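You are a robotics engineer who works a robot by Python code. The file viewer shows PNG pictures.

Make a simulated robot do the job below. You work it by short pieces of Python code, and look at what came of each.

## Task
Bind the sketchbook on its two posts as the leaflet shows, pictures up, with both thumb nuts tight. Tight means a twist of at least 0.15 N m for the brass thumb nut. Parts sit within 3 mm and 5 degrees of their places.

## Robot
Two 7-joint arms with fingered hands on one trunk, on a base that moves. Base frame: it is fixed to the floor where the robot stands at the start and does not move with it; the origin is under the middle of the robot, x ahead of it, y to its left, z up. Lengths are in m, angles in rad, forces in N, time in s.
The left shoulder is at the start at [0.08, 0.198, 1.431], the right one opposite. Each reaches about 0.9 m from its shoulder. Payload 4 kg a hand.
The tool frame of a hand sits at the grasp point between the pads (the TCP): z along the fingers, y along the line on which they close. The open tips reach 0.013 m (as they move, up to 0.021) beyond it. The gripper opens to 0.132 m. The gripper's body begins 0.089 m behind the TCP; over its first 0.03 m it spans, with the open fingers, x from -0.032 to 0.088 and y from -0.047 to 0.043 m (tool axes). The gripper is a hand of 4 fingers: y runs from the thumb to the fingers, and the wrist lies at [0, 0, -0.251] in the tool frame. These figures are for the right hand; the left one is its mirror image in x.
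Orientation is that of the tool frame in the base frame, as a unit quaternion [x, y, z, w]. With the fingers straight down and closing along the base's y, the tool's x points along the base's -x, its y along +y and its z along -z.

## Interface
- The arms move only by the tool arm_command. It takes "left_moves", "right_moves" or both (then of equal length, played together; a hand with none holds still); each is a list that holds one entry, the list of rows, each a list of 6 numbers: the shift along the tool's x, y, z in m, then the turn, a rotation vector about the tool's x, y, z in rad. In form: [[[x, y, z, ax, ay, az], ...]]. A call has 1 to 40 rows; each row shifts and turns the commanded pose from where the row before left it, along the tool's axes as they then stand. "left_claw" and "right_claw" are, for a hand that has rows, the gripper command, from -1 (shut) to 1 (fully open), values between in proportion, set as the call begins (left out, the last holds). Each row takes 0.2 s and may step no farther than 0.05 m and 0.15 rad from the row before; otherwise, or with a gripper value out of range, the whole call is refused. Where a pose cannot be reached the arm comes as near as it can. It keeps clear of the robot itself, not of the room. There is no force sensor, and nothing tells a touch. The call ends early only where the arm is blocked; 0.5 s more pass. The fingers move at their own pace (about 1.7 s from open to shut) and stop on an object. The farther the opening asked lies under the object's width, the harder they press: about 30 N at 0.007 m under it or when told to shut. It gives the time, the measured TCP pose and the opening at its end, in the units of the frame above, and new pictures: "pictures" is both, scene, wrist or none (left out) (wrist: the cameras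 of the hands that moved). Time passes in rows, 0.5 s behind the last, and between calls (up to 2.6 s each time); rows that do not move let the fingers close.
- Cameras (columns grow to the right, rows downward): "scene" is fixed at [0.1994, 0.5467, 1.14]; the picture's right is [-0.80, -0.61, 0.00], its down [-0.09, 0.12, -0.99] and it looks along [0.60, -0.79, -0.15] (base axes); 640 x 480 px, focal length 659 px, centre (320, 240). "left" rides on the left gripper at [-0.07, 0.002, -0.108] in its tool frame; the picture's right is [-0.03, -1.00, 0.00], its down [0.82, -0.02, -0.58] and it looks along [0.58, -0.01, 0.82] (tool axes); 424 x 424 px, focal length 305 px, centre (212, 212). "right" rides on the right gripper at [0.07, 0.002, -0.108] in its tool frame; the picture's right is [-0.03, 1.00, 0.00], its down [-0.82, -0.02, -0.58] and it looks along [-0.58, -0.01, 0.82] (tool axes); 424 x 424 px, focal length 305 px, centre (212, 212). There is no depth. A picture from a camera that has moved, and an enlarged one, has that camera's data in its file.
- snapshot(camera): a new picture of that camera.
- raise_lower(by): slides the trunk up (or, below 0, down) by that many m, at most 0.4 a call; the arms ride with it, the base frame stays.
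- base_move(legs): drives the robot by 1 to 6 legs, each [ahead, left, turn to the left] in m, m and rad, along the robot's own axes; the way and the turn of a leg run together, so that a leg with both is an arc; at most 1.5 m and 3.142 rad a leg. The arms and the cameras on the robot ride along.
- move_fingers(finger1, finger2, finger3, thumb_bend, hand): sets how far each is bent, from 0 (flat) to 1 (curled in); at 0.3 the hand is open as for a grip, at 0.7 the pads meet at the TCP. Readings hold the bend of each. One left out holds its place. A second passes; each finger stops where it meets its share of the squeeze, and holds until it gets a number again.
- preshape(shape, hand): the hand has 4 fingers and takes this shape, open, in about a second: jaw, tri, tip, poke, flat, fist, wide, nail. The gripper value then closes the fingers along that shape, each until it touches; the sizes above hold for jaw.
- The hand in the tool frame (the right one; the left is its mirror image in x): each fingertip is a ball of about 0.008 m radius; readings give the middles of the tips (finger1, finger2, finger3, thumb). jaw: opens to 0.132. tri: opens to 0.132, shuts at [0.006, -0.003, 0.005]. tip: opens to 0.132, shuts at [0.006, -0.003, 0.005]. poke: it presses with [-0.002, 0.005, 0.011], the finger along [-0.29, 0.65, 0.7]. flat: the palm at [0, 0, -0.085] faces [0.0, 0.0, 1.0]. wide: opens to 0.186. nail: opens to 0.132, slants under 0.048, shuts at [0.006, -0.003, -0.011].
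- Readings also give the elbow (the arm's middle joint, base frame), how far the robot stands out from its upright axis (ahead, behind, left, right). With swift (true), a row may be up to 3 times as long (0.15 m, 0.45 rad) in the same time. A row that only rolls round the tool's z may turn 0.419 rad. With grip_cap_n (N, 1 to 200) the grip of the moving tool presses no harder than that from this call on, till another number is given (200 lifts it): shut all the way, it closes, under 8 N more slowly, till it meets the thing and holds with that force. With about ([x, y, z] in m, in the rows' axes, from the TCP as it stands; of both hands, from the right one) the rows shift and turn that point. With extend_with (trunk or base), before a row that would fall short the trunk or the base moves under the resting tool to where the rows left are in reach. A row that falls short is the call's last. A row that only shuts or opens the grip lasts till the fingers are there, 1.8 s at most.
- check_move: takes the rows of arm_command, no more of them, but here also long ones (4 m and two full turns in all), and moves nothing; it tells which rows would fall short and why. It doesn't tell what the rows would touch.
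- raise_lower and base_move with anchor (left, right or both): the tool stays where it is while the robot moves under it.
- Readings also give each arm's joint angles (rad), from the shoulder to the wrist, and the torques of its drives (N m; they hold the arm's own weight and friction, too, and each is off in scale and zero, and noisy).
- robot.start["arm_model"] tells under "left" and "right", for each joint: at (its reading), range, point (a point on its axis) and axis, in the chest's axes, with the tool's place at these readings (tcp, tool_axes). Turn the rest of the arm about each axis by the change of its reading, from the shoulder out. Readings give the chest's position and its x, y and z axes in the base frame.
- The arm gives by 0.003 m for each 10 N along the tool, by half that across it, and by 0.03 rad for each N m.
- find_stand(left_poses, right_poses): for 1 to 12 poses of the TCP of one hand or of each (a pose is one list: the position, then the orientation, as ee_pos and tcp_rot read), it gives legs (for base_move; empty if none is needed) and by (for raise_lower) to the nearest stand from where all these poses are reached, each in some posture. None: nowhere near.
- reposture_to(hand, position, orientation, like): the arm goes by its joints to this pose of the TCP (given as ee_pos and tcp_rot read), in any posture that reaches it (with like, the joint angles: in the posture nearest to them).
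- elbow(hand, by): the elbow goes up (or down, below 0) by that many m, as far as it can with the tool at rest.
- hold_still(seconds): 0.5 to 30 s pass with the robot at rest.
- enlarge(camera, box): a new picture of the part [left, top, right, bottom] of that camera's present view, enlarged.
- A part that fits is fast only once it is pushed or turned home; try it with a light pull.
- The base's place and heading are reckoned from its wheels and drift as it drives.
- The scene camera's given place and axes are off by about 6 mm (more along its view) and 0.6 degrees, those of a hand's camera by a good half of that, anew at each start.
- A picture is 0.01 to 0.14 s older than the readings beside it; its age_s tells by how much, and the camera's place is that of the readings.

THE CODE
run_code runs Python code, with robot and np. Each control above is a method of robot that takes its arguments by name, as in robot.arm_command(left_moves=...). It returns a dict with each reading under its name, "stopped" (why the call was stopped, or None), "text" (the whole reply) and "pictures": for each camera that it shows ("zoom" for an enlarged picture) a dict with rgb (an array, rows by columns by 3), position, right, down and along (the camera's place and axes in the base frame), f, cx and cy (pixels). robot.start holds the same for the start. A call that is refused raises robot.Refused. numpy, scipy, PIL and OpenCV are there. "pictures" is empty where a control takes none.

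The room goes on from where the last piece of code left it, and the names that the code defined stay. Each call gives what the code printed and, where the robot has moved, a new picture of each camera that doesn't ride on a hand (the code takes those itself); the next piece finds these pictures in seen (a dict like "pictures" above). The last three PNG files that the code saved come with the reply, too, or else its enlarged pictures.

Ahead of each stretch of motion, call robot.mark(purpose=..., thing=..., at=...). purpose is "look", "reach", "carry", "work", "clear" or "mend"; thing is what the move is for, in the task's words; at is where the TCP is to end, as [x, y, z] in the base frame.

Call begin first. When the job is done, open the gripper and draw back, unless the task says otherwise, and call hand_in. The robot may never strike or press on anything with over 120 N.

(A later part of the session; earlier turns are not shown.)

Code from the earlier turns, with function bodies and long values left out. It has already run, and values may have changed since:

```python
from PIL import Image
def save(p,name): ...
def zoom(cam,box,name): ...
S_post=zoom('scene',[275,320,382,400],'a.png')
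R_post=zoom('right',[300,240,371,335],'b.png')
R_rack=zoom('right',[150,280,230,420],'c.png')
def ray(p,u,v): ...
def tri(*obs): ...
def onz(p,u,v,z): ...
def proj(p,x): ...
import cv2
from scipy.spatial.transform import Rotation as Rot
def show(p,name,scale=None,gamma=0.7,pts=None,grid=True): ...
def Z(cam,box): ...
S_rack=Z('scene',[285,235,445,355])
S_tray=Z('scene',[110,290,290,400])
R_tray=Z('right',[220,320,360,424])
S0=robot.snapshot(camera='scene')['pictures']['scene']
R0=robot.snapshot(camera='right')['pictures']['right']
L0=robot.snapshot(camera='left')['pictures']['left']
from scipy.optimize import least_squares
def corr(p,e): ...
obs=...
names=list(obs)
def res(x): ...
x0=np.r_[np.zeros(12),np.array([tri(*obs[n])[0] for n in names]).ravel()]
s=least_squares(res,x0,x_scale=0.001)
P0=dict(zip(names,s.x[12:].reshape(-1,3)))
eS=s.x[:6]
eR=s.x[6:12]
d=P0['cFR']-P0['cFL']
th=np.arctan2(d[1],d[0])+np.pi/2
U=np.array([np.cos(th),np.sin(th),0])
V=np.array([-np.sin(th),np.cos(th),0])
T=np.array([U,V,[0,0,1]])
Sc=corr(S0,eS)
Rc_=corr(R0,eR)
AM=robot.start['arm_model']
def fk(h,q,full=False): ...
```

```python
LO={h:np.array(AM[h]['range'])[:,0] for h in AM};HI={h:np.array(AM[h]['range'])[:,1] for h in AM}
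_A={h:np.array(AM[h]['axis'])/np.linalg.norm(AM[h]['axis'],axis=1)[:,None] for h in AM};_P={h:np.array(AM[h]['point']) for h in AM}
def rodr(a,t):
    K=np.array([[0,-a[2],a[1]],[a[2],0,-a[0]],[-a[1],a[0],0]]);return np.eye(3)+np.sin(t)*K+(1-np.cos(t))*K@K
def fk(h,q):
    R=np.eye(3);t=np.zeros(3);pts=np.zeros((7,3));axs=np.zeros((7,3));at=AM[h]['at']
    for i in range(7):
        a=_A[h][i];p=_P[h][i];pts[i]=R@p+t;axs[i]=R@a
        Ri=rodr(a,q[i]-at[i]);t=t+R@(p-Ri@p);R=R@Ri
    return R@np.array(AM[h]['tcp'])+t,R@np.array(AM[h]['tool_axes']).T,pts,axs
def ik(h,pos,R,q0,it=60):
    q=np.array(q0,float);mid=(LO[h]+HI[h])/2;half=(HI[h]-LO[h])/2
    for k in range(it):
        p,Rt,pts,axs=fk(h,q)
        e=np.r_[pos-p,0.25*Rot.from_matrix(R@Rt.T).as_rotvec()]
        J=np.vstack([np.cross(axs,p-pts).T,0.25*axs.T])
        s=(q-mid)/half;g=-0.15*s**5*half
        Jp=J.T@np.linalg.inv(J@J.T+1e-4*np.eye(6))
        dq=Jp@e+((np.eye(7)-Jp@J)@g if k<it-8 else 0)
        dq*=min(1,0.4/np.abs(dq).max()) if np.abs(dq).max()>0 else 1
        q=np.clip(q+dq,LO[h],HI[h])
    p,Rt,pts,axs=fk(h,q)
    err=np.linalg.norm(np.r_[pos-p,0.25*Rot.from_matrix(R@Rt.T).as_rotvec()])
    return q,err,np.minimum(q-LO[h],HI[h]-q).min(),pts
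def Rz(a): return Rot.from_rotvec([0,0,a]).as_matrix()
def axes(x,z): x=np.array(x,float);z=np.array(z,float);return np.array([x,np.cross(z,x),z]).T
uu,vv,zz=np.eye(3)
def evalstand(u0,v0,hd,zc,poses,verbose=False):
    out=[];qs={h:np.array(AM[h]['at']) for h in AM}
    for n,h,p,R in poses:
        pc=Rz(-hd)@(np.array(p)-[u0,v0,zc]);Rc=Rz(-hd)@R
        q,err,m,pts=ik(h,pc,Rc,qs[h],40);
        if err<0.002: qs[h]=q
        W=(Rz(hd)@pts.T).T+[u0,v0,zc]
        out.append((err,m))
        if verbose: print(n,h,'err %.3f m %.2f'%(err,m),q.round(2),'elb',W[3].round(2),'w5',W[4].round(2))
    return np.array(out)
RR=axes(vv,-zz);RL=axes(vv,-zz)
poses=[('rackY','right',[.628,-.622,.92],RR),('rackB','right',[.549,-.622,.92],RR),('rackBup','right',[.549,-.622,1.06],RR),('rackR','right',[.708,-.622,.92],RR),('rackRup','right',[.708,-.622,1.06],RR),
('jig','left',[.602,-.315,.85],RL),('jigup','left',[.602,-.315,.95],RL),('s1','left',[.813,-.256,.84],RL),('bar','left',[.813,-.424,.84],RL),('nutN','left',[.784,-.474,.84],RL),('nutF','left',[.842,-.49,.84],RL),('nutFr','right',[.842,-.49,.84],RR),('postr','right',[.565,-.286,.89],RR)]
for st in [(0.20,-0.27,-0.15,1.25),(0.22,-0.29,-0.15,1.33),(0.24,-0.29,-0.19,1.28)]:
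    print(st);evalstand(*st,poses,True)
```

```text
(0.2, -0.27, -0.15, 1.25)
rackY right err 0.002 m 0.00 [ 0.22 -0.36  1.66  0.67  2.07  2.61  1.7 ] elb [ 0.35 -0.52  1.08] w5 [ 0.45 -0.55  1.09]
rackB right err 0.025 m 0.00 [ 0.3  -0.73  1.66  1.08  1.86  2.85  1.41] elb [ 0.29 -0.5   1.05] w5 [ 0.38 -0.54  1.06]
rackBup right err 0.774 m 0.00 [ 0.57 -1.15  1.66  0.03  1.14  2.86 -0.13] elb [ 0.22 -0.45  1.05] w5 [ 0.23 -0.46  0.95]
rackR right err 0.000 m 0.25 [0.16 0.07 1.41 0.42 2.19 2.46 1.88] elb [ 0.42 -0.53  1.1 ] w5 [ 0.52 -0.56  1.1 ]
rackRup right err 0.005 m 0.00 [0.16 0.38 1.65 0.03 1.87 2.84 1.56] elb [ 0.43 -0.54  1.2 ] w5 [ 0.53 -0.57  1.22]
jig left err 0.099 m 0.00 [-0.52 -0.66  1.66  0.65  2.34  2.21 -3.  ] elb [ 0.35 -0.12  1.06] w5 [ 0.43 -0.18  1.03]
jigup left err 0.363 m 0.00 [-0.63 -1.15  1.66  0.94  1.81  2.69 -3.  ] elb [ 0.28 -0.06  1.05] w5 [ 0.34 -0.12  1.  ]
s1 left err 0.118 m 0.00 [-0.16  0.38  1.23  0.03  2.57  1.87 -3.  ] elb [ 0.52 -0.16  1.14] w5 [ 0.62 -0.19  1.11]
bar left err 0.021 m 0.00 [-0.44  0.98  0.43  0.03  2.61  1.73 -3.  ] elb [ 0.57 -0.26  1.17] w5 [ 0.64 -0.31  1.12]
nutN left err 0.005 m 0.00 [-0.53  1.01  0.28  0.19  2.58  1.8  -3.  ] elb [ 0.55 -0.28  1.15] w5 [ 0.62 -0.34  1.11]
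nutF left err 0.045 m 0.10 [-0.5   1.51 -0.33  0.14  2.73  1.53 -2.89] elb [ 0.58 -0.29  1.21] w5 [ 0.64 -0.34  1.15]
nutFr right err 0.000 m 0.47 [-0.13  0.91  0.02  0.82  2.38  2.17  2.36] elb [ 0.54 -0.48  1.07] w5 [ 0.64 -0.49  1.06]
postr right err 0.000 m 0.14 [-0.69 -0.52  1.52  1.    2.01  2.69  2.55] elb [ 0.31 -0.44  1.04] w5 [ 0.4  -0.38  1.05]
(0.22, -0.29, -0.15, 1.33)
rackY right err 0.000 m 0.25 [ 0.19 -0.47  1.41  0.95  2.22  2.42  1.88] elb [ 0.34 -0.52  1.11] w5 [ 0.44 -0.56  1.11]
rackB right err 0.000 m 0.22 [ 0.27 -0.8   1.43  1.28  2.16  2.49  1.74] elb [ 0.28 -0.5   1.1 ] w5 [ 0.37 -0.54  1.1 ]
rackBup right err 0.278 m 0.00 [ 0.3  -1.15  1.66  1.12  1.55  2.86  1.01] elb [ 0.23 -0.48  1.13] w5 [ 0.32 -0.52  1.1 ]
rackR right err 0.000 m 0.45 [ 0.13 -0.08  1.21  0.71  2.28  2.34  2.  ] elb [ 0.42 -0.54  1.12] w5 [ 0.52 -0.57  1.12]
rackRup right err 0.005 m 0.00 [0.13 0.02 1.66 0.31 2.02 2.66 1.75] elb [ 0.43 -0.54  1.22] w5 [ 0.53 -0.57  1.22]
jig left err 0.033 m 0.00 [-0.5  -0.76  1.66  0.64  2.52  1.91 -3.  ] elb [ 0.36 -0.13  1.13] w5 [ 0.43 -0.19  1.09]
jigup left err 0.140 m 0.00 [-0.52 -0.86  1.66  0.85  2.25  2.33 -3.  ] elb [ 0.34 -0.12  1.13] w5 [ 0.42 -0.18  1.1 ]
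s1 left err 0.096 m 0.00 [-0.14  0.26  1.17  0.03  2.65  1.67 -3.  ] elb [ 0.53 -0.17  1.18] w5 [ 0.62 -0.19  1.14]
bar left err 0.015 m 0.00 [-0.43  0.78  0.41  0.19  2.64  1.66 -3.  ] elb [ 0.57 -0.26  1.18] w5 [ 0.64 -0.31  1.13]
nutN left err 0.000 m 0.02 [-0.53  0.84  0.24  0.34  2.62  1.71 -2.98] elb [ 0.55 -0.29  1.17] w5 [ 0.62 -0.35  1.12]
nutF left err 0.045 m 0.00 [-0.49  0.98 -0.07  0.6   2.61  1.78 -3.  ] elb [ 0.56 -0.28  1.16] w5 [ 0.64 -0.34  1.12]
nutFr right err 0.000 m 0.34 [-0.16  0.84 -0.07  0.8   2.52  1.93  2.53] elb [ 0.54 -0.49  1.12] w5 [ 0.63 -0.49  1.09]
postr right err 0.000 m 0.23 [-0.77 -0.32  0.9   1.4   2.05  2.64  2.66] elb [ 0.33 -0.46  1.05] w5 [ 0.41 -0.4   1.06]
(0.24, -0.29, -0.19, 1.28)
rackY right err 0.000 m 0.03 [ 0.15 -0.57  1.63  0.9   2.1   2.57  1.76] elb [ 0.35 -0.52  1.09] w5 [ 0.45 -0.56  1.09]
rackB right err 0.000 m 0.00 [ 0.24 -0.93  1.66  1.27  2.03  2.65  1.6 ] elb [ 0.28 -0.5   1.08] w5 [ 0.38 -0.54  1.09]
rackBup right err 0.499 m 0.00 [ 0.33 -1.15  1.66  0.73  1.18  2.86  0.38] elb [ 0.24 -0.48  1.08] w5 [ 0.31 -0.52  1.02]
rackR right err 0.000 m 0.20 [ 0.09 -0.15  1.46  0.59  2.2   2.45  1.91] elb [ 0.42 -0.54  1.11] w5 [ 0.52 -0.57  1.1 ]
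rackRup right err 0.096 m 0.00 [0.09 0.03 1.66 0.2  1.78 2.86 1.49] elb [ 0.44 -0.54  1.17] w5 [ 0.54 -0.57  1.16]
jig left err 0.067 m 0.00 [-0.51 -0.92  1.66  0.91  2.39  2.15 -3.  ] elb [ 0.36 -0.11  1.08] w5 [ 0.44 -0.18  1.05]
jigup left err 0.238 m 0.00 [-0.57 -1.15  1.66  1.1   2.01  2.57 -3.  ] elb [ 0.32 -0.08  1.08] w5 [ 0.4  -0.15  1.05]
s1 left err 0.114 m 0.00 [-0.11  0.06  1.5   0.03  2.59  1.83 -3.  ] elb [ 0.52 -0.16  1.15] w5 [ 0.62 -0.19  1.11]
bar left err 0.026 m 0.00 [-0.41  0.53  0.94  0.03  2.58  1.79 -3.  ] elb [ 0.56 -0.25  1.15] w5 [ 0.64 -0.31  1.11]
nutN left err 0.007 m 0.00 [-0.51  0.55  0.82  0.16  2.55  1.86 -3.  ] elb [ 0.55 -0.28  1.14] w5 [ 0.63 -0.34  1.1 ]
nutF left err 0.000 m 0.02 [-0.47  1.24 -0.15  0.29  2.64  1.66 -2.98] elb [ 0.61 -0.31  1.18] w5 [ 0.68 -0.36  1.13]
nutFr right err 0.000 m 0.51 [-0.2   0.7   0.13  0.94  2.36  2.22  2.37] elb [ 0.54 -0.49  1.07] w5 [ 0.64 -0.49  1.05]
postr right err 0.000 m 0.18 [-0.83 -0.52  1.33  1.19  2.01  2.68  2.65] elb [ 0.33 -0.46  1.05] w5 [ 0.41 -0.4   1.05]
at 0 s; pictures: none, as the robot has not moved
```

```python
RL=axes(-vv,-zz)
poses=[('rackY','right',[.628,-.622,.92],RR),('rackB','right',[.549,-.622,.92],RR),('rackBup','right',[.549,-.622,1.05],RR),('rackR','right',[.708,-.622,.92],RR),('rackRup','right',[.708,-.622,1.05],RR),
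('jig','left',[.602,-.32,.85],RL),('jigup','left',[.602,-.32,.95],RL),('s1','left',[.813,-.256,.84],RL),('bar','left',[.813,-.424,.84],RL),('s1b','left',[.813,-.256,.84],axes(uu,-zz)),('barb','left',[.813,-.424,.84],axes(uu,-zz)),('jigb','left',[.602,-.286,.85],axes(uu,-zz)),('nutN','left',[.784,-.474,.84],RL),('nutF','left',[.842,-.49,.84],RL),('nutFr','right',[.842,-.49,.84],RR),('postr','right',[.565,-.286,.89],RR)]
for st in [(0.20,-0.28,-0.19,1.43),(0.22,-0.28,-0.19,1.40)]:
    print(st);evalstand(*st,poses,True)
# page frame: origin at spine edge middle; X to free edge, Y up the text, Z picture normal
def pageR(psi,phi): # phi=0 upright, pi/2 flat
    R0=np.array([-vv,zz,-uu]).T
    return Rz(psi)@Rot.from_rotvec(vv*phi).as_matrix()@R0
print(pageR(0,np.pi/2))
Rp_r=pageR(0,0).T@RR; Rp_l=pageR(0,np.pi/2).T@RL
gr=np.array([0.118,0.04,0]);gl=np.array([0.045,0,0.005])
st=(0.21,-0.28,-0.19,1.42)
def toch(p,R,st): return Rz(-st[2])@(np.array(p)-[st[0],st[1],st[3]]),Rz(-st[2])@R
qr0=ik('right',*toch([.63,-.622,1.05],RR,st),AM['right']['at'])[0];ql0=ik('left',*toch([.602,-.32,.95],RL,st),AM['left']['at'])[0]
print(qr0,ql0)
out=[]
for psi in np.radians([-30,-50,-70,-90]):
  for phi in np.radians([20,40,60]):
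    for c in [(.6,-.35,1.02),(.68,-.35,1.02),(.68,-.42,1.02),(.6,-.42,1.02),(.74,-.38,1.05)]:
        Rp=pageR(psi,phi);o=np.array(c)-Rp@[.08,0,0]
        a=ik('right',*toch(o+Rp@gr,Rp@Rp_r,st),qr0,30);b=ik('left',*toch(o+Rp@gl,Rp@Rp_l,st),ql0,30)
        if a[1]<.003 and b[1]<.003: out.append((np.abs(a[0]-qr0).sum()+np.abs(b[0]-ql0).sum(),np.degrees(psi),np.degrees(phi),c,a[2],b[2],a[0].round(2),b[0].round(2)))
out.sort(key=lambda o:o[0])
for o in out[:25]: print('%.2f psi %d phi %d %s m %.2f %.2f'%o[:6],o[6],o[7])
```

```text
(0.2, -0.28, -0.19, 1.43)
rackY right err 0.000 m 0.54 [0.14 0.02 0.41 1.4  2.28 2.33 1.95] elb [ 0.34 -0.52  1.13] w5 [ 0.44 -0.56  1.12]
rackB right err 0.000 m 0.54 [ 0.22 -0.35  0.69  1.49  2.29  2.32  1.88] elb [ 0.27 -0.5   1.13] w5 [ 0.37 -0.54  1.12]
rackBup right err 0.000 m 0.08 [ 0.22 -0.72  1.58  1.09  2.12  2.55  1.71] elb [ 0.28 -0.5   1.22] w5 [ 0.37 -0.55  1.22]
rackR right err 0.000 m 0.46 [0.09 0.29 0.37 1.06 2.4  2.14 2.12] elb [ 0.41 -0.54  1.16] w5 [ 0.51 -0.57  1.14]
rackRup right err 0.000 m 0.46 [0.09 0.08 1.2  0.58 2.26 2.36 1.98] elb [ 0.42 -0.54  1.25] w5 [ 0.52 -0.57  1.24]
jig left err 0.000 m 0.44 [-0.46  0.02  0.07  1.6   2.43  2.1  -0.06] elb [ 0.36 -0.13  1.1 ] w5 [ 0.44 -0.2   1.08]
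jigup left err 0.000 m 0.55 [-0.46 -0.41  1.01  1.23  2.29  2.31 -0.2 ] elb [ 0.36 -0.14  1.16] w5 [ 0.44 -0.2   1.15]
s1 left err 0.000 m 0.22 [-0.11  0.65 -0.02  0.76  2.64  1.66 -0.2 ] elb [ 0.53 -0.17  1.18] w5 [ 0.62 -0.2   1.13]
bar left err 0.045 m 0.00 [-0.39  1.3  -0.36  0.03  2.86  1.11  0.29] elb [ 0.58 -0.27  1.32] w5 [ 0.63 -0.31  1.23]
s1b left err 0.000 m 0.22 [-0.11  0.66 -0.04  0.78  2.64  1.67  1.37] elb [ 0.53 -0.17  1.18] w5 [ 0.62 -0.2   1.13]
barb left err 0.045 m 0.00 [-0.39  1.3  -0.36  0.03  2.86  1.11  1.86] elb [ 0.58 -0.27  1.32] w5 [ 0.63 -0.31  1.23]
jigb left err 0.000 m 0.44 [-0.38 -0.08  0.15  1.62  2.42  2.1   1.43] elb [ 0.34 -0.12  1.1 ] w5 [ 0.43 -0.17  1.07]
nutN left err 0.041 m 0.05 [-0.48  1.17 -0.28  0.2   2.81  1.25  0.34] elb [ 0.55 -0.29  1.29] w5 [ 0.61 -0.33  1.21]
nutF left err 0.090 m 0.01 [-0.45  1.27 -0.32  0.11  2.85  1.19  0.35] elb [ 0.57 -0.29  1.31] w5 [ 0.62 -0.33  1.23]
nutFr right err 0.045 m 0.03 [-0.19  1.21 -0.3   0.15  2.83  1.21  2.82] elb [ 0.55 -0.49  1.3 ] w5 [ 0.62 -0.49  1.22]
postr right err 0.000 m 0.14 [-0.75  0.12  0.02  1.68  2.31  2.29  2.86] elb [ 0.31 -0.45  1.1 ] w5 [ 0.39 -0.39  1.09]
(0.22, -0.28, -0.19, 1.4)
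rackY right err 0.000 m 0.51 [ 0.16 -0.23  0.85  1.23  2.26  2.35  1.92] elb [ 0.34 -0.52  1.12] w5 [ 0.44 -0.55  1.11]
rackB right err 0.000 m 0.53 [ 0.24 -0.57  1.03  1.38  2.28  2.33  1.85] elb [ 0.27 -0.49  1.12] w5 [ 0.37 -0.54  1.12]
rackBup right err 0.006 m 0.00 [ 0.24 -0.81  1.66  1.16  1.98  2.71  1.55] elb [ 0.28 -0.5   1.2 ] w5 [ 0.38 -0.54  1.21]
rackR right err 0.000 m 0.53 [0.1  0.12 0.66 1.02 2.33 2.25 2.04] elb [ 0.42 -0.53  1.14] w5 [ 0.51 -0.56  1.13]
rackRup right err 0.000 m 0.25 [ 0.1  -0.02  1.41  0.51  2.21  2.44  1.92] elb [ 0.42 -0.54  1.24] w5 [ 0.52 -0.57  1.23]
jig left err 0.000 m 0.53 [-0.5  -0.07  0.17  1.69  2.33  2.25 -0.12] elb [ 0.37 -0.13  1.07] w5 [ 0.45 -0.19  1.06]
jigup left err 0.000 m 0.38 [-0.5  -0.58  1.28  1.14  2.28  2.33 -0.18] elb [ 0.37 -0.13  1.15] w5 [ 0.45 -0.19  1.15]
s1 left err 0.000 m 0.32 [-0.12  0.43  0.21  0.9   2.54  1.88 -0.28] elb [ 0.52 -0.16  1.13] w5 [ 0.62 -0.19  1.1 ]
bar left err 0.009 m 0.15 [-0.4   0.98 -0.15  0.45  2.71  1.5   0.16] elb [ 0.57 -0.26  1.22] w5 [ 0.64 -0.31  1.16]
s1b left err 0.000 m 0.34 [-0.12  0.5   0.04  1.02  2.53  1.91  1.27] elb [ 0.52 -0.16  1.13] w5 [ 0.62 -0.19  1.09]
barb left err 0.009 m 0.15 [-0.4   0.98 -0.15  0.44  2.71  1.5   1.73] elb [ 0.57 -0.26  1.22] w5 [ 0.64 -0.31  1.16]
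jigb left err 0.000 m 0.52 [-0.42 -0.2   0.3   1.68  2.34  2.23  1.38] elb [ 0.35 -0.11  1.07] w5 [ 0.44 -0.17  1.06]
nutN left err 0.014 m 0.13 [-0.5   1.04 -0.19  0.38  2.73  1.45  0.28] elb [ 0.56 -0.29  1.23] w5 [ 0.62 -0.34  1.17]
nutF left err 0.061 m 0.05 [-0.46  1.25 -0.29  0.18  2.81  1.3   0.32] elb [ 0.59 -0.29  1.28] w5 [ 0.64 -0.34  1.21]
nutFr right err 0.016 m 0.18 [-0.19  0.89 -0.11  0.55  2.68  1.58  2.68] elb [ 0.53 -0.49  1.2 ] w5 [ 0.62 -0.49  1.15]
postr right err 0.000 m 0.23 [-0.77  0.01  0.17  1.73  2.19  2.46  2.77] elb [ 0.32 -0.45  1.07] w5 [ 0.4  -0.39  1.07]
[[ 0.  1. -0.]
 [-1.  0.  0.]
 [ 0.  0.  1.]]
[ 0.1482 -0.3874  1.5394  0.7703  2.1654  2.4894  1.827 ] [-0.4793 -0.516   1.1822  1.141   2.317   2.2757 -0.1554]
6.26 psi -29 phi 20 (0.68, -0.42, 1.02) m 0.12 0.42 [-0.16  0.13  1.4   0.19  2.14  2.74  2.51] [-0.61 -0.66  0.63  1.68  2.44  0.59  0.44]
7.33 psi -70 phi 59 (0.68, -0.42, 1.02) m 0.00 0.07 [0.17 0.29 1.03 0.08 2.68 2.86 2.85] [-0.31 -0.05  0.58  1.55  2.8   2.04 -1.31]
at 0 s; pictures: none, as the robot has not moved
```

```python
import time,itertools
t0=time.time()
st=(0.21,-0.28,-0.19,1.42)
gr=np.array([0.120,0.04,0]);gl=np.array([0.05,0,0.005])
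out=[]
for psi in np.radians([0,-15,-30,-45]):
  for phi in np.radians([0,15,30]):
    for c in itertools.product([.6,.66,.72],[-.32,-.40,-.48],[1.0,1.05]):
        Rp=pageR(psi,phi);o=np.array(c)-Rp@[.08,0,0]
        a=ik('right',*toch(o+Rp@gr,Rp@Rp_r,st),qr0,22)
        if a[1]>.003: continue
        b=ik('left',*toch(o+Rp@gl,Rp@Rp_l,st),ql0,25)
        if b[1]<.003: out.append((np.abs(a[0]-qr0).sum()+np.abs(b[0]-ql0).sum(),np.degrees(psi),np.degrees(phi),c,a[2],b[2],a[0].round(2),b[0].round(2)))
out.sort(key=lambda o:o[0])
print(time.time()-t0,len(out))
for o in [o for o in out if min(o[4],o[5])>0.15][:40]: print('%.2f psi %.0f phi %.0f %s m %.2f %.2f'%o[:6],o[6],o[7])
```

```text
8.641061782836914 104
6.11 psi 0 phi 0 (0.66, -0.48, 1.0) m 0.20 0.71 [-0.11 -0.33  1.45  0.79  2.18  2.48  2.1 ] [-1.16 -0.11  0.45  1.    1.04  1.62  1.33]
6.14 psi 0 phi 15 (0.66, -0.48, 1.0) m 0.18 0.73 [-0.12  0.06  1.43  0.21  2.07  2.59  2.02] [-1.13 -0.24  0.64  1.13  1.37  1.57  1.08]
6.34 psi 0 phi 0 (0.66, -0.4, 1.0) m 0.24 0.77 [-0.31 -0.31  1.41  0.82  2.15  2.51  2.27] [-1.1  -0.36  0.43  1.29  1.06  1.54  1.34]
6.38 psi -30 phi 15 (0.72, -0.4, 1.0) m 0.19 0.42 [-0.22  0.23  1.1   0.45  2.17  2.67  2.62] [-0.46 -0.73  0.87  1.33  2.42  0.24  0.62]
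6.43 psi 0 phi 0 (0.72, -0.48, 1.05) m 0.22 0.87 [-0.12  0.01  1.44  0.48  2.16  2.5   2.09] [-1.   -0.13  0.51  1.1   1.14  1.41  1.26]
6.45 psi -30 phi 15 (0.66, -0.48, 1.0) m 0.16 0.68 [-0.05 -0.11  1.5   0.37  2.13  2.67  2.43] [-0.85 -0.47  0.48  1.56  1.9   0.66  0.97]
6.51 psi -15 phi 15 (0.66, -0.48, 1.0) m 0.19 0.78 [-0.08 -0.01  1.47  0.26  2.1   2.63  2.23] [-1.03 -0.37  0.53  1.41  1.57  1.15  1.08]
6.52 psi 0 phi 15 (0.66, -0.4, 1.0) m 0.21 0.68 [-0.29  0.06  1.41  0.24  2.1   2.61  2.18] [-1.07 -0.47  0.58  1.44  1.41  1.5   1.07]
6.60 psi -30 phi 15 (0.72, -0.48, 1.0) m 0.23 0.74 [-0.07  0.25  1.14  0.35  2.16  2.63  2.48] [-0.67 -0.42  0.6   1.37  2.09  0.48  0.85]
6.73 psi -30 phi 15 (0.66, -0.4, 1.0) m 0.16 0.50 [-0.22 -0.13  1.45  0.47  2.14  2.71  2.59] [-0.64 -0.65  0.45  1.73  2.1   0.44  0.87]
6.79 psi 0 phi 0 (0.72, -0.4, 1.05) m 0.25 0.80 [-0.29  0.02  1.41  0.5   2.14  2.52  2.24] [-0.9  -0.35  0.48  1.39  1.19  1.29  1.27]
6.86 psi -15 phi 0 (0.66, -0.48, 1.0) m 0.23 0.78 [-0.11 -0.37  1.43  0.88  2.13  2.53  2.32] [-1.06 -0.25  0.32  1.31  1.13  1.17  1.48]
7.02 psi 0 phi 15 (0.72, -0.48, 1.0) m 0.20 0.89 [-0.13  0.42  1.03  0.23  2.12  2.53  2.07] [-0.98 -0.15  0.57  1.1   1.44  1.39  1.11]
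7.02 psi -15 phi 15 (0.66, -0.4, 1.0) m 0.21 0.61 [-0.25 -0.02  1.45  0.32  2.13  2.65  2.39] [-0.91 -0.54  0.41  1.69  1.64  1.01  1.08]
7.14 psi -15 phi 0 (0.72, -0.48, 1.05) m 0.21 0.84 [-0.12 -0.04  1.45  0.55  2.12  2.55  2.31] [-0.88 -0.24  0.38  1.39  1.29  0.94  1.37]
7.15 psi -15 phi 15 (0.72, -0.48, 1.0) m 0.23 0.87 [-0.1   0.35  1.09  0.27  2.14  2.58  2.28] [-0.86 -0.29  0.51  1.34  1.68  0.96  1.07]
7.21 psi 0 phi 15 (0.72, -0.4, 1.0) m 0.23 0.77 [-0.28  0.43  1.    0.26  2.14  2.56  2.21] [-0.88 -0.38  0.56  1.38  1.51  1.28  1.08]
7.22 psi 0 phi 0 (0.72, -0.4, 1.0) m 0.42 0.83 [-0.29  0.02  1.2   0.69  2.2   2.44  2.31] [-0.9  -0.26  0.37  1.26  1.11  1.3   1.43]
7.23 psi 0 phi 0 (0.72, -0.48, 1.0) m 0.41 0.82 [-0.12 -0.    1.24  0.64  2.23  2.41  2.16] [-1.   -0.02  0.37  0.98  1.07  1.42  1.42]
7.27 psi 0 phi 0 (0.66, -0.32, 1.0) m 0.33 0.63 [-0.49 -0.2   1.32  0.83  2.14  2.53  2.44] [-0.99 -0.52  0.3   1.56  1.08  1.4   1.41]
7.29 psi 0 phi 0 (0.6, -0.32, 1.0) m 0.21 0.57 [-0.54 -0.49  1.45  1.02  2.08  2.6   2.43] [-1.28 -0.58  0.35  1.56  1.    1.78  1.26]
7.37 psi -15 phi 15 (0.72, -0.4, 1.0) m 0.26 0.68 [-0.25  0.34  1.07  0.33  2.16  2.6   2.42] [-0.71 -0.47  0.46  1.58  1.79  0.79  1.03]
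7.44 psi -15 phi 15 (0.72, -0.32, 1.05) m 0.16 0.47 [-0.39  0.43  1.13  0.21  2.12  2.7   2.5 ] [-0.47 -0.68  0.51  1.86  2.18  0.63  0.67]
7.50 psi 0 phi 15 (0.66, -0.32, 1.0) m 0.25 0.54 [-0.45  0.15  1.3   0.28  2.14  2.62  2.34] [-0.95 -0.61  0.4   1.75  1.47  1.35  1.1 ]
7.60 psi -15 phi 0 (0.72, -0.48, 1.0) m 0.39 0.71 [-0.12 -0.04  1.22  0.73  2.18  2.47  2.37] [-0.88 -0.14  0.25  1.27  1.14  0.96  1.57]
7.62 psi 0 phi 0 (0.72, -0.32, 1.05) m 0.33 0.66 [-0.46  0.11  1.3   0.53  2.13  2.54  2.4 ] [-0.75 -0.49  0.35  1.66  1.24  1.1   1.33]
7.71 psi -15 phi 0 (0.66, -0.4, 1.0) m 0.28 0.68 [-0.31 -0.34  1.37  0.92  2.1   2.58  2.48] [-0.94 -0.42  0.23  1.57  1.13  1.04  1.55]
7.77 psi -15 phi 0 (0.72, -0.4, 1.05) m 0.25 0.74 [-0.3  -0.02  1.4   0.59  2.09  2.59  2.46] [-0.73 -0.39  0.28  1.65  1.34  0.76  1.42]
7.83 psi -15 phi 15 (0.72, -0.32, 1.0) m 0.23 0.53 [-0.39  0.4   0.92  0.43  2.18  2.63  2.55] [-0.47 -0.62  0.41  1.75  2.    0.53  0.94]
7.83 psi 0 phi 15 (0.72, -0.32, 1.0) m 0.29 0.62 [-0.42  0.51  0.86  0.33  2.17  2.57  2.35] [-0.72 -0.53  0.44  1.65  1.6   1.09  1.09]
7.84 psi -15 phi 30 (0.72, -0.32, 1.0) m 0.19 0.40 [-0.34  0.92  0.34  0.27  2.24  2.67  2.47] [-0.42 -0.63  0.55  1.81  2.46  0.89  0.28]
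7.86 psi -15 phi 0 (0.6, -0.4, 1.0) m 0.18 0.65 [-0.33 -0.63  1.48  1.14  2.05  2.64  2.45] [-1.21 -0.5   0.28  1.57  1.09  1.35  1.43]
7.95 psi 0 phi 0 (0.72, -0.32, 1.0) m 0.39 0.73 [-0.46  0.11  1.06  0.73  2.18  2.47  2.45] [-0.75 -0.42  0.27  1.52  1.13  1.11  1.51]
7.96 psi -15 phi 15 (0.66, -0.32, 1.0) m 0.19 0.49 [-0.42  0.05  1.33  0.4   2.15  2.67  2.55] [-0.69 -0.66  0.24  1.94  1.74  0.75  1.11]
8.10 psi -45 phi 0 (0.72, -0.48, 1.0) m 0.18 0.40 [-0.14 -0.07  1.08  0.99  2.01  2.68  2.75] [-0.46 -0.12  0.03  1.51  2.46 -0.24  0.79]
8.15 psi -30 phi 0 (0.72, -0.48, 1.05) m 0.22 0.60 [-0.13 -0.08  1.43  0.63  2.06  2.63  2.52] [-0.68 -0.21  0.14  1.64  1.47  0.41  1.47]
8.29 psi -15 phi 0 (0.72, -0.4, 1.0) m 0.34 0.63 [-0.3  -0.01  1.15  0.8   2.14  2.52  2.51] [-0.73 -0.31  0.17  1.53  1.14  0.79  1.65]
8.40 psi -30 phi 0 (0.66, -0.48, 1.0) m 0.25 0.55 [-0.12 -0.39  1.38  0.98  2.07  2.61  2.53] [-0.86 -0.26  0.1   1.56  1.13  0.64  1.73]
8.48 psi -30 phi 0 (0.6, -0.48, 1.0) m 0.18 0.64 [-0.11 -0.68  1.48  1.2   2.03  2.66  2.47] [-1.09 -0.38  0.19  1.57  1.14  0.9   1.6 ]
8.87 psi -15 phi 0 (0.72, -0.32, 1.05) m 0.24 0.55 [-0.46  0.07  1.28  0.63  2.06  2.62  2.6 ] [-0.48 -0.47  0.09  1.9   1.34  0.48  1.57]
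at 0 s; pictures: none, as the robot has not moved
```

```python
Rp=pageR(0,0);o=np.array([.70,-.40,1.0])-Rp@[.08,0,0]
poses=[('rackB','right',[.549,-.63,.92],RR),('rackBup','right',[.549,-.60,1.0],RR),('covup','right',[.589,-.55,1.02],RR),('rackRup','right',[.708,-.6,1.03],RR),('hoR','right',o+Rp@gr,Rp@Rp_r),('hoRup','right',o+Rp@gr+[0,-.02,.035],Rp@Rp_r),('nutFr','right',[.842,-.49,.84],RR),
('jig','left',[.602,-.32,.85],RL),('jigup','left',[.602,-.32,.94],RL),('s1','left',[.813,-.256,.835],RL),('s4','left',[.813,-.382,.835],RL),('bar','left',[.813,-.424,.835],RL),('jigup','left',[.602,-.32,.94],RL),('hoL','left',o+Rp@gl,Rp@Rp_l),('hoLback','left',o+Rp@gl-[.06,0,0],Rp@Rp_l)]
res_=[]
for u0,hd,zc in itertools.product([.19,.22,.25],[-.19,-.316,-.45],[1.35,1.38,1.41]):
    v0=-0.665-0.195*(u0-0.21)+0.375
    e=evalstand(u0,v0,hd,zc,poses)
    res_.append((e[:,0].max(),e[:,1].min(),u0,v0,hd,zc,poses[e[:,0].argmax()][0],poses[e[:,1].argmin()][0]))
for r in sorted(res_,key=lambda r:(round(r[0],3),-r[1])): print('err %.3f m %.2f  u %.2f v %.3f hd %.2f zc %.2f %s %s'%r)
```

```text
err 0.000 m 0.05  u 0.25 v -0.298 hd -0.19 zc 1.41 nutFr hoRup
err 0.000 m 0.01  u 0.25 v -0.298 hd -0.32 zc 1.38 nutFr covup
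err 0.003 m 0.01  u 0.22 v -0.292 hd -0.19 zc 1.38 nutFr covup
err 0.010 m 0.00  u 0.25 v -0.298 hd -0.19 zc 1.38 hoRup hoRup
err 0.015 m 0.00  u 0.22 v -0.292 hd -0.32 zc 1.35 covup rackBup
err 0.015 m 0.00  u 0.25 v -0.298 hd -0.45 zc 1.35 covup rackBup
err 0.017 m 0.00  u 0.19 v -0.286 hd -0.19 zc 1.35 nutFr rackBup
err 0.021 m 0.03  u 0.25 v -0.298 hd -0.32 zc 1.41 nutFr nutFr
err 0.023 m 0.08  u 0.22 v -0.292 hd -0.19 zc 1.41 nutFr bar
err 0.025 m 0.00  u 0.22 v -0.292 hd -0.19 zc 1.35 covup rackBup
err 0.026 m 0.00  u 0.25 v -0.298 hd -0.32 zc 1.35 covup rackBup
err 0.029 m 0.03  u 0.25 v -0.298 hd -0.45 zc 1.38 nutFr covup
err 0.030 m 0.03  u 0.22 v -0.292 hd -0.32 zc 1.38 nutFr covup
err 0.036 m 0.08  u 0.25 v -0.298 hd -0.45 zc 1.41 nutFr nutFr
err 0.037 m 0.00  u 0.22 v -0.292 hd -0.45 zc 1.35 nutFr rackBup
err 0.038 m 0.08  u 0.22 v -0.292 hd -0.32 zc 1.41 nutFr nutFr
err 0.038 m 0.00  u 0.19 v -0.286 hd -0.32 zc 1.35 nutFr rackBup
err 0.042 m 0.00  u 0.19 v -0.286 hd -0.19 zc 1.41 bar bar
err 0.049 m 0.07  u 0.22 v -0.292 hd -0.45 zc 1.38 nutFr covup
err 0.050 m 0.07  u 0.19 v -0.286 hd -0.32 zc 1.38 nutFr covup
err 0.058 m 0.00  u 0.25 v -0.298 hd -0.19 zc 1.35 hoRup rackBup
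err 0.062 m 0.05  u 0.22 v -0.292 hd -0.45 zc 1.41 nutFr nutFr
err 0.064 m 0.05  u 0.19 v -0.286 hd -0.32 zc 1.41 nutFr nutFr
err 0.065 m 0.02  u 0.19 v -0.286 hd -0.45 zc 1.35 nutFr rackBup
err 0.078 m 0.04  u 0.19 v -0.286 hd -0.45 zc 1.38 nutFr nutFr
err 0.091 m 0.02  u 0.19 v -0.286 hd -0.45 zc 1.41 nutFr nutFr
err 0.892 m 0.00  u 0.19 v -0.286 hd -0.19 zc 1.38 jigup bar
at 0 s; pictures: none, as the robot has not moved
```

```python
robot.mark(purpose='reach',thing='yellow page in the rack',at=[0.72,-0.40,1.037])
r=robot.base_move(legs=[[0.301,-0.206,0.126]])
print(r['text'])
LAST=r
L1=robot.snapshot(camera='left')['pictures']['left'];R1=robot.snapshot(camera='right')['pictures']['right']
show(L1,'a.png');show(R1,'b.png')
```

```text
clock: 2.5
left_ee_pos: [0.7518, -0.0661, 0.987]
left_tcp_rot: [-0.061, 0.998, 0.0, 0.0]
left_finger_gap: 0.132
left_shape: jaw
left_bend: [0.3, 0.3, 0.3, 0.3]
left_fingertips: [[-0.0179, 0.0741, 0.0051], [0.018, 0.0741, 0.0046], [0.0175, -0.0741, 0.0052], [-0.018, -0.074, 0.0051]]
left_joint angles: [-0.361, -0.049, 0.592, 1.48, 1.962, 2.735, -2.389]
left_joint torques: [0.36, 10.36, 10.63, 6.02, -0.01, -0.04, 0.05]
left_elbow: [0.4711, 0.0032, 1.137]
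right_ee_pos: [0.7135, -0.3928, 1.0388]
right_tcp_rot: [-0.061, 0.998, 0.0, 0.0]
right_finger_gap: 0.1318
right_shape: jaw
right_bend: [0.3, 0.3, 0.3, 0.3]
right_fingertips: [[0.0181, 0.0745, 0.005], [-0.0181, 0.0739, 0.005], [-0.0183, -0.074, 0.0047], [0.0187, -0.0744, 0.0048]]
right_joint angles: [0.213, -0.705, 1.292, 1.457, 1.906, 2.796, 0.122]
right_joint torques: [0.5, 4.5, 9.82, 5.92, -0.06, -0.02, 0.08]
right_elbow: [0.4318, -0.3667, 1.1823]
trunk travel left (down, up): [-0.84, 0.0]
robot x, y, heading: [0.3082, -0.1788, 0.125]
stands out: [0.548, 0.275, 0.287, 0.343]
chest position: [0.308, -0.1779, 1.431]
chest axes: [[0.9925, 0.1219, 0.0011], [-0.1219, 0.9925, -0.0012], [-0.0012, 0.0011, 1.0]]
at 3 s; pictures: scene, a.png, b.png
```

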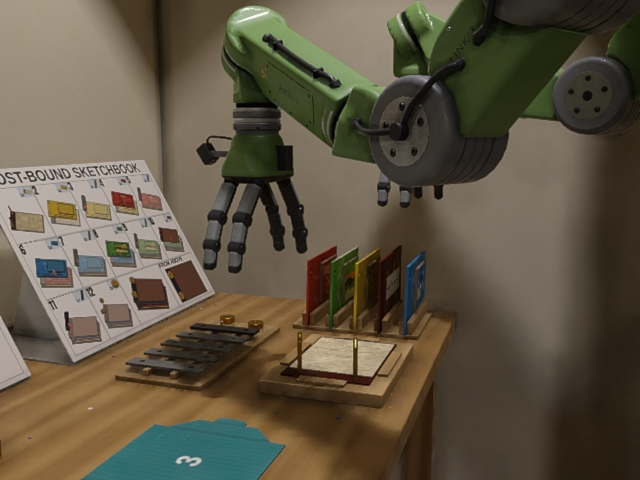

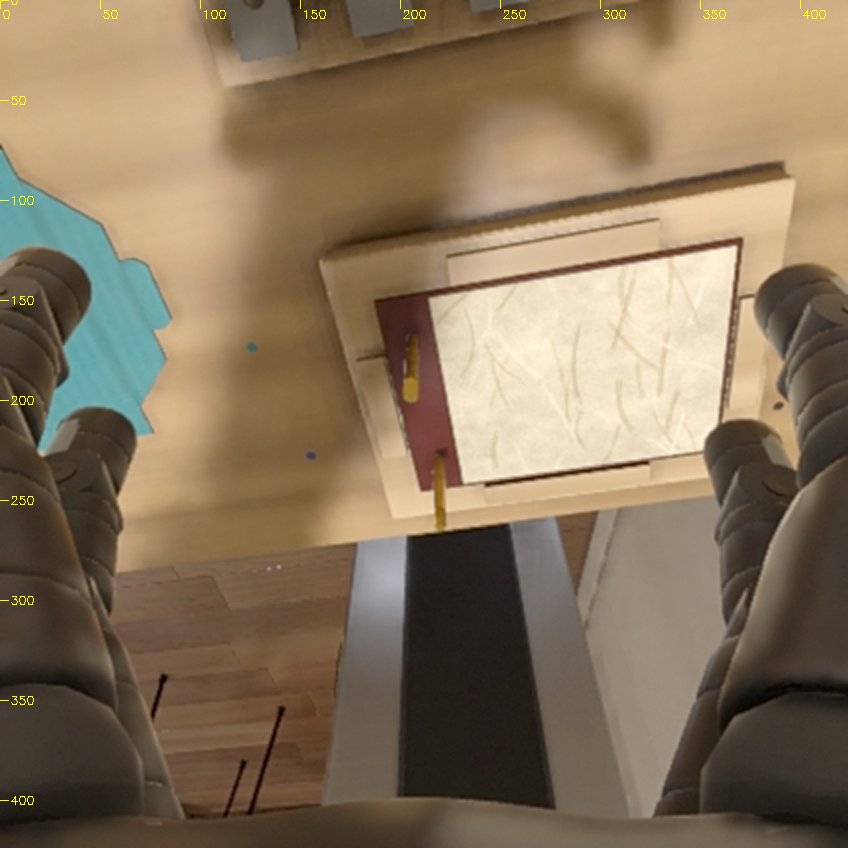

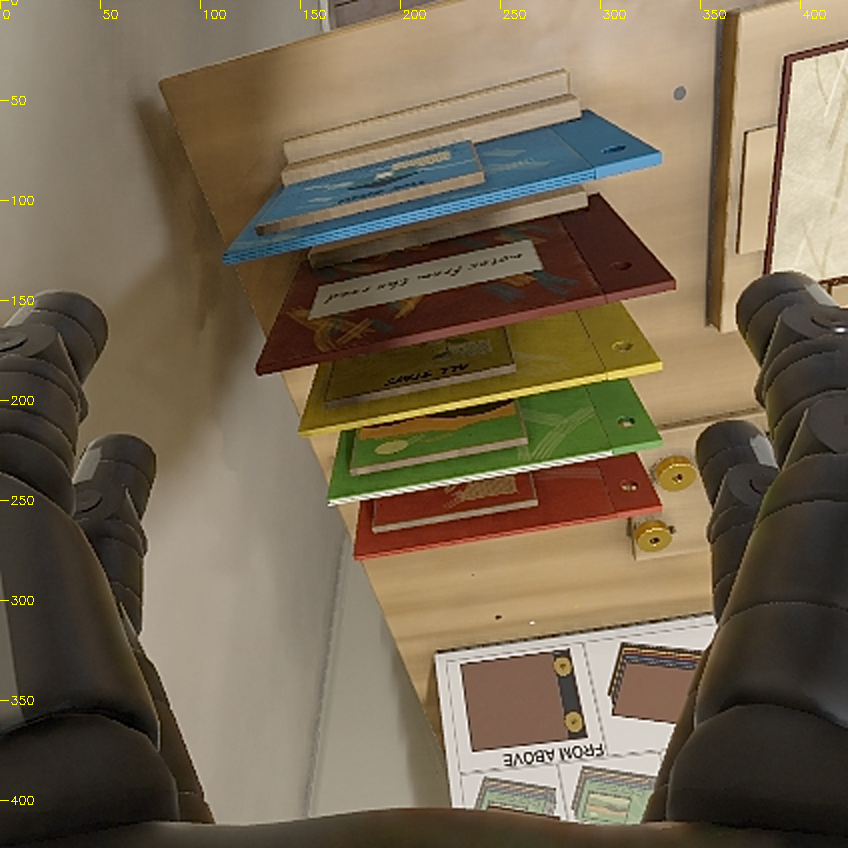

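```python
S_rack1=Z('scene',[290,240,440,345]); show(S_rack1,'a.png',scale=1.5)
R1a=Z('right',[270,50,370,150]); show(R1a,'b.png')
R1b=Z('right',[270,165,380,275]); show(R1b,'c.png')
R1c=Z('right',[100,100,290,290]);R1d=Z('right',[324,0,424,100])
L1a=Z('left',[150,135,285,270]);L1b=Z('left',[284,80,424,220]);L1c=Z('left',[100,0,230,130])
S_post1=Z('scene',[275,320,382,400]);S_jig1=Z('scene',[310,320,417,400])
```

```text
at 3 s; pictures: a.png, b.png, c.png
```

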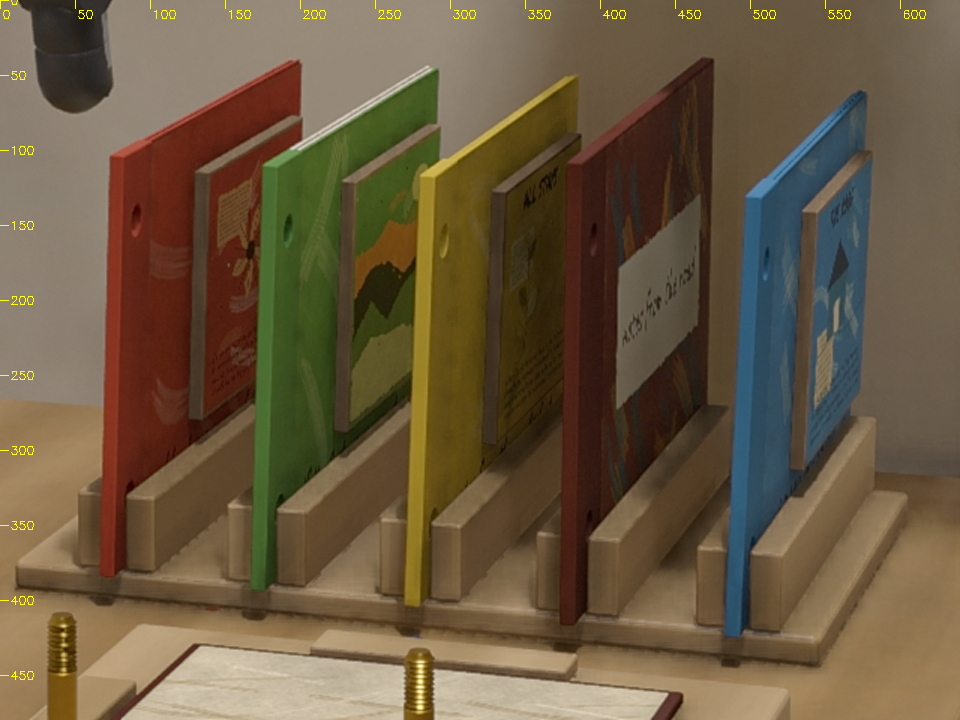

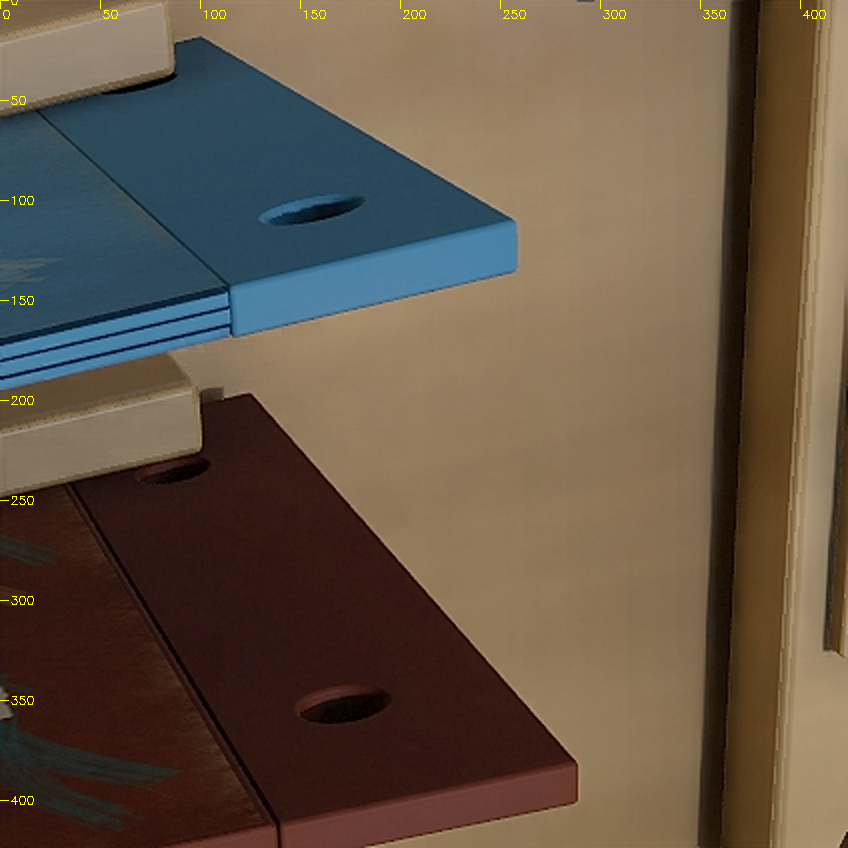

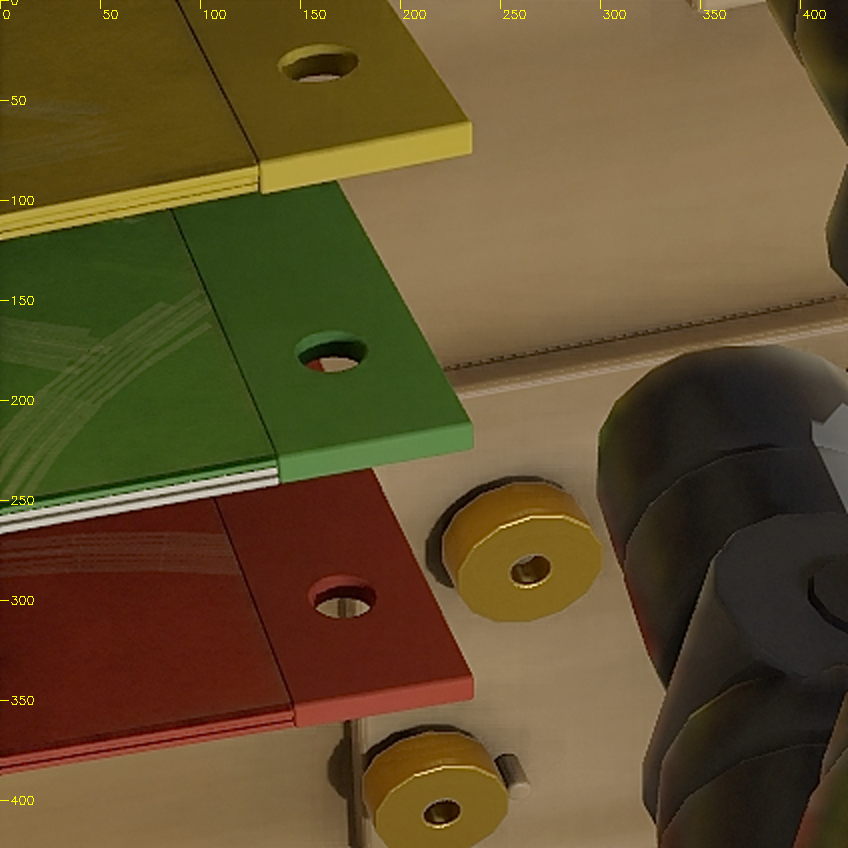

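```python
show(R1c,'a.png');show(L1a,'b.png');show(L1b,'c.png')
```

```text
at 3 s; pictures: a.png, b.png, c.png
```

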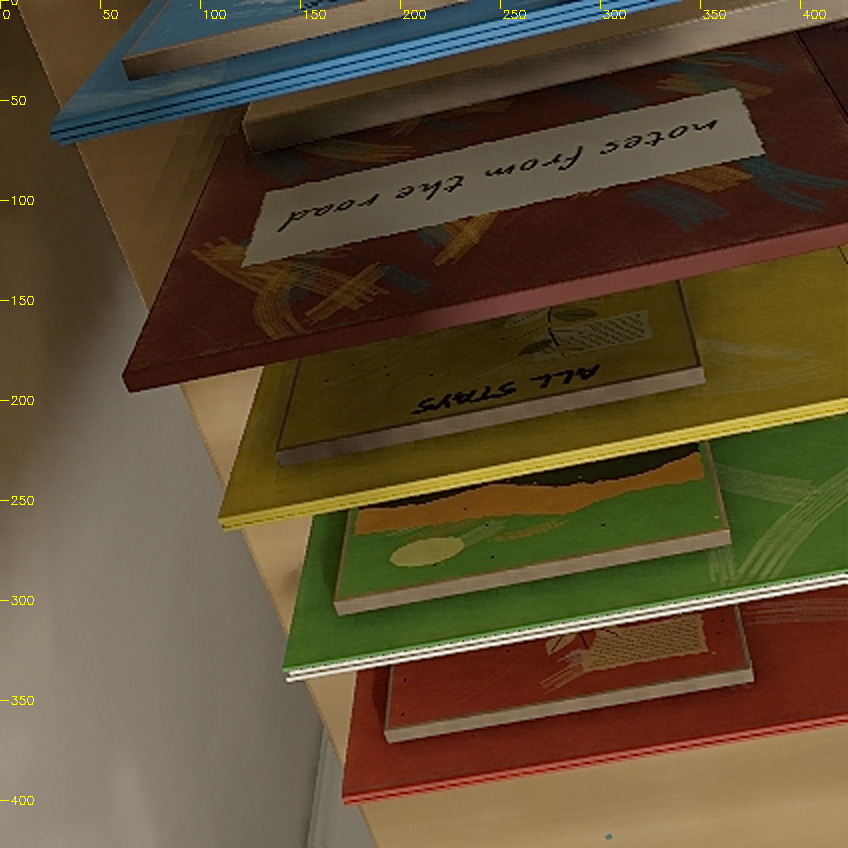

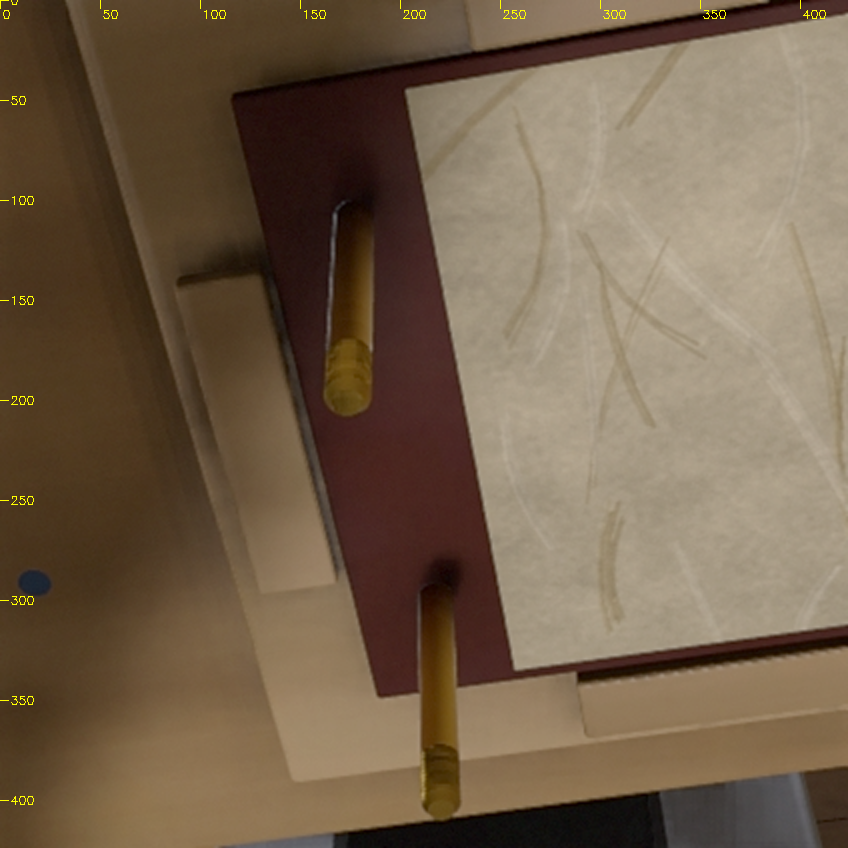

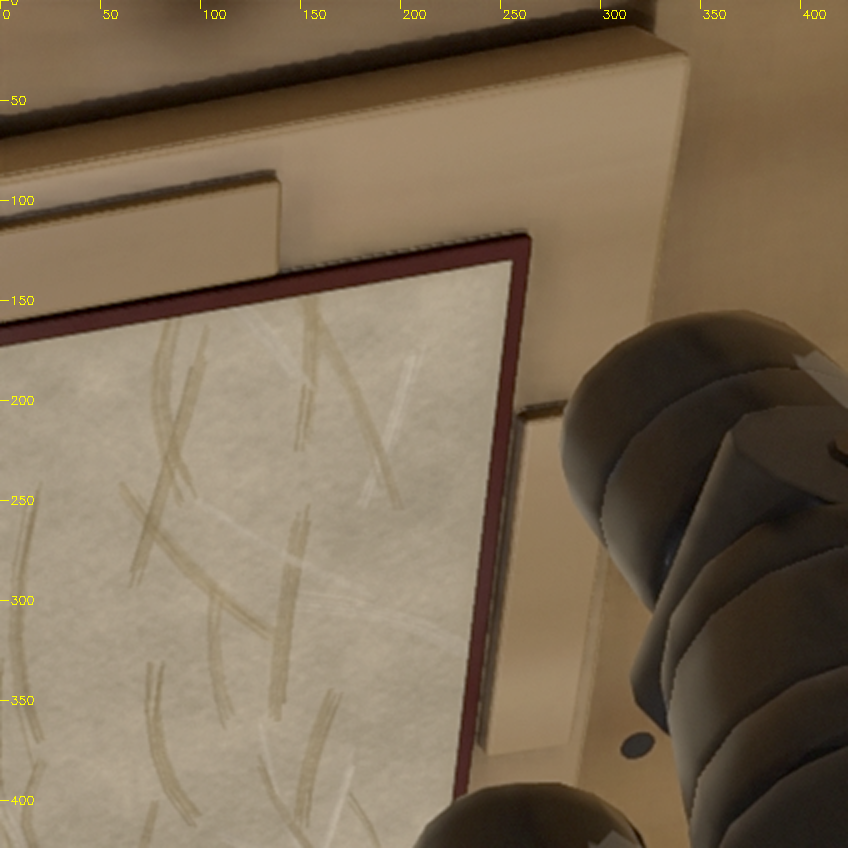

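```python
show(R1d,'a.png');show(S_post1,'b.png');show(S_jig1,'c.png')
```

```text
at 3 s; pictures: a.png, b.png, c.png
```

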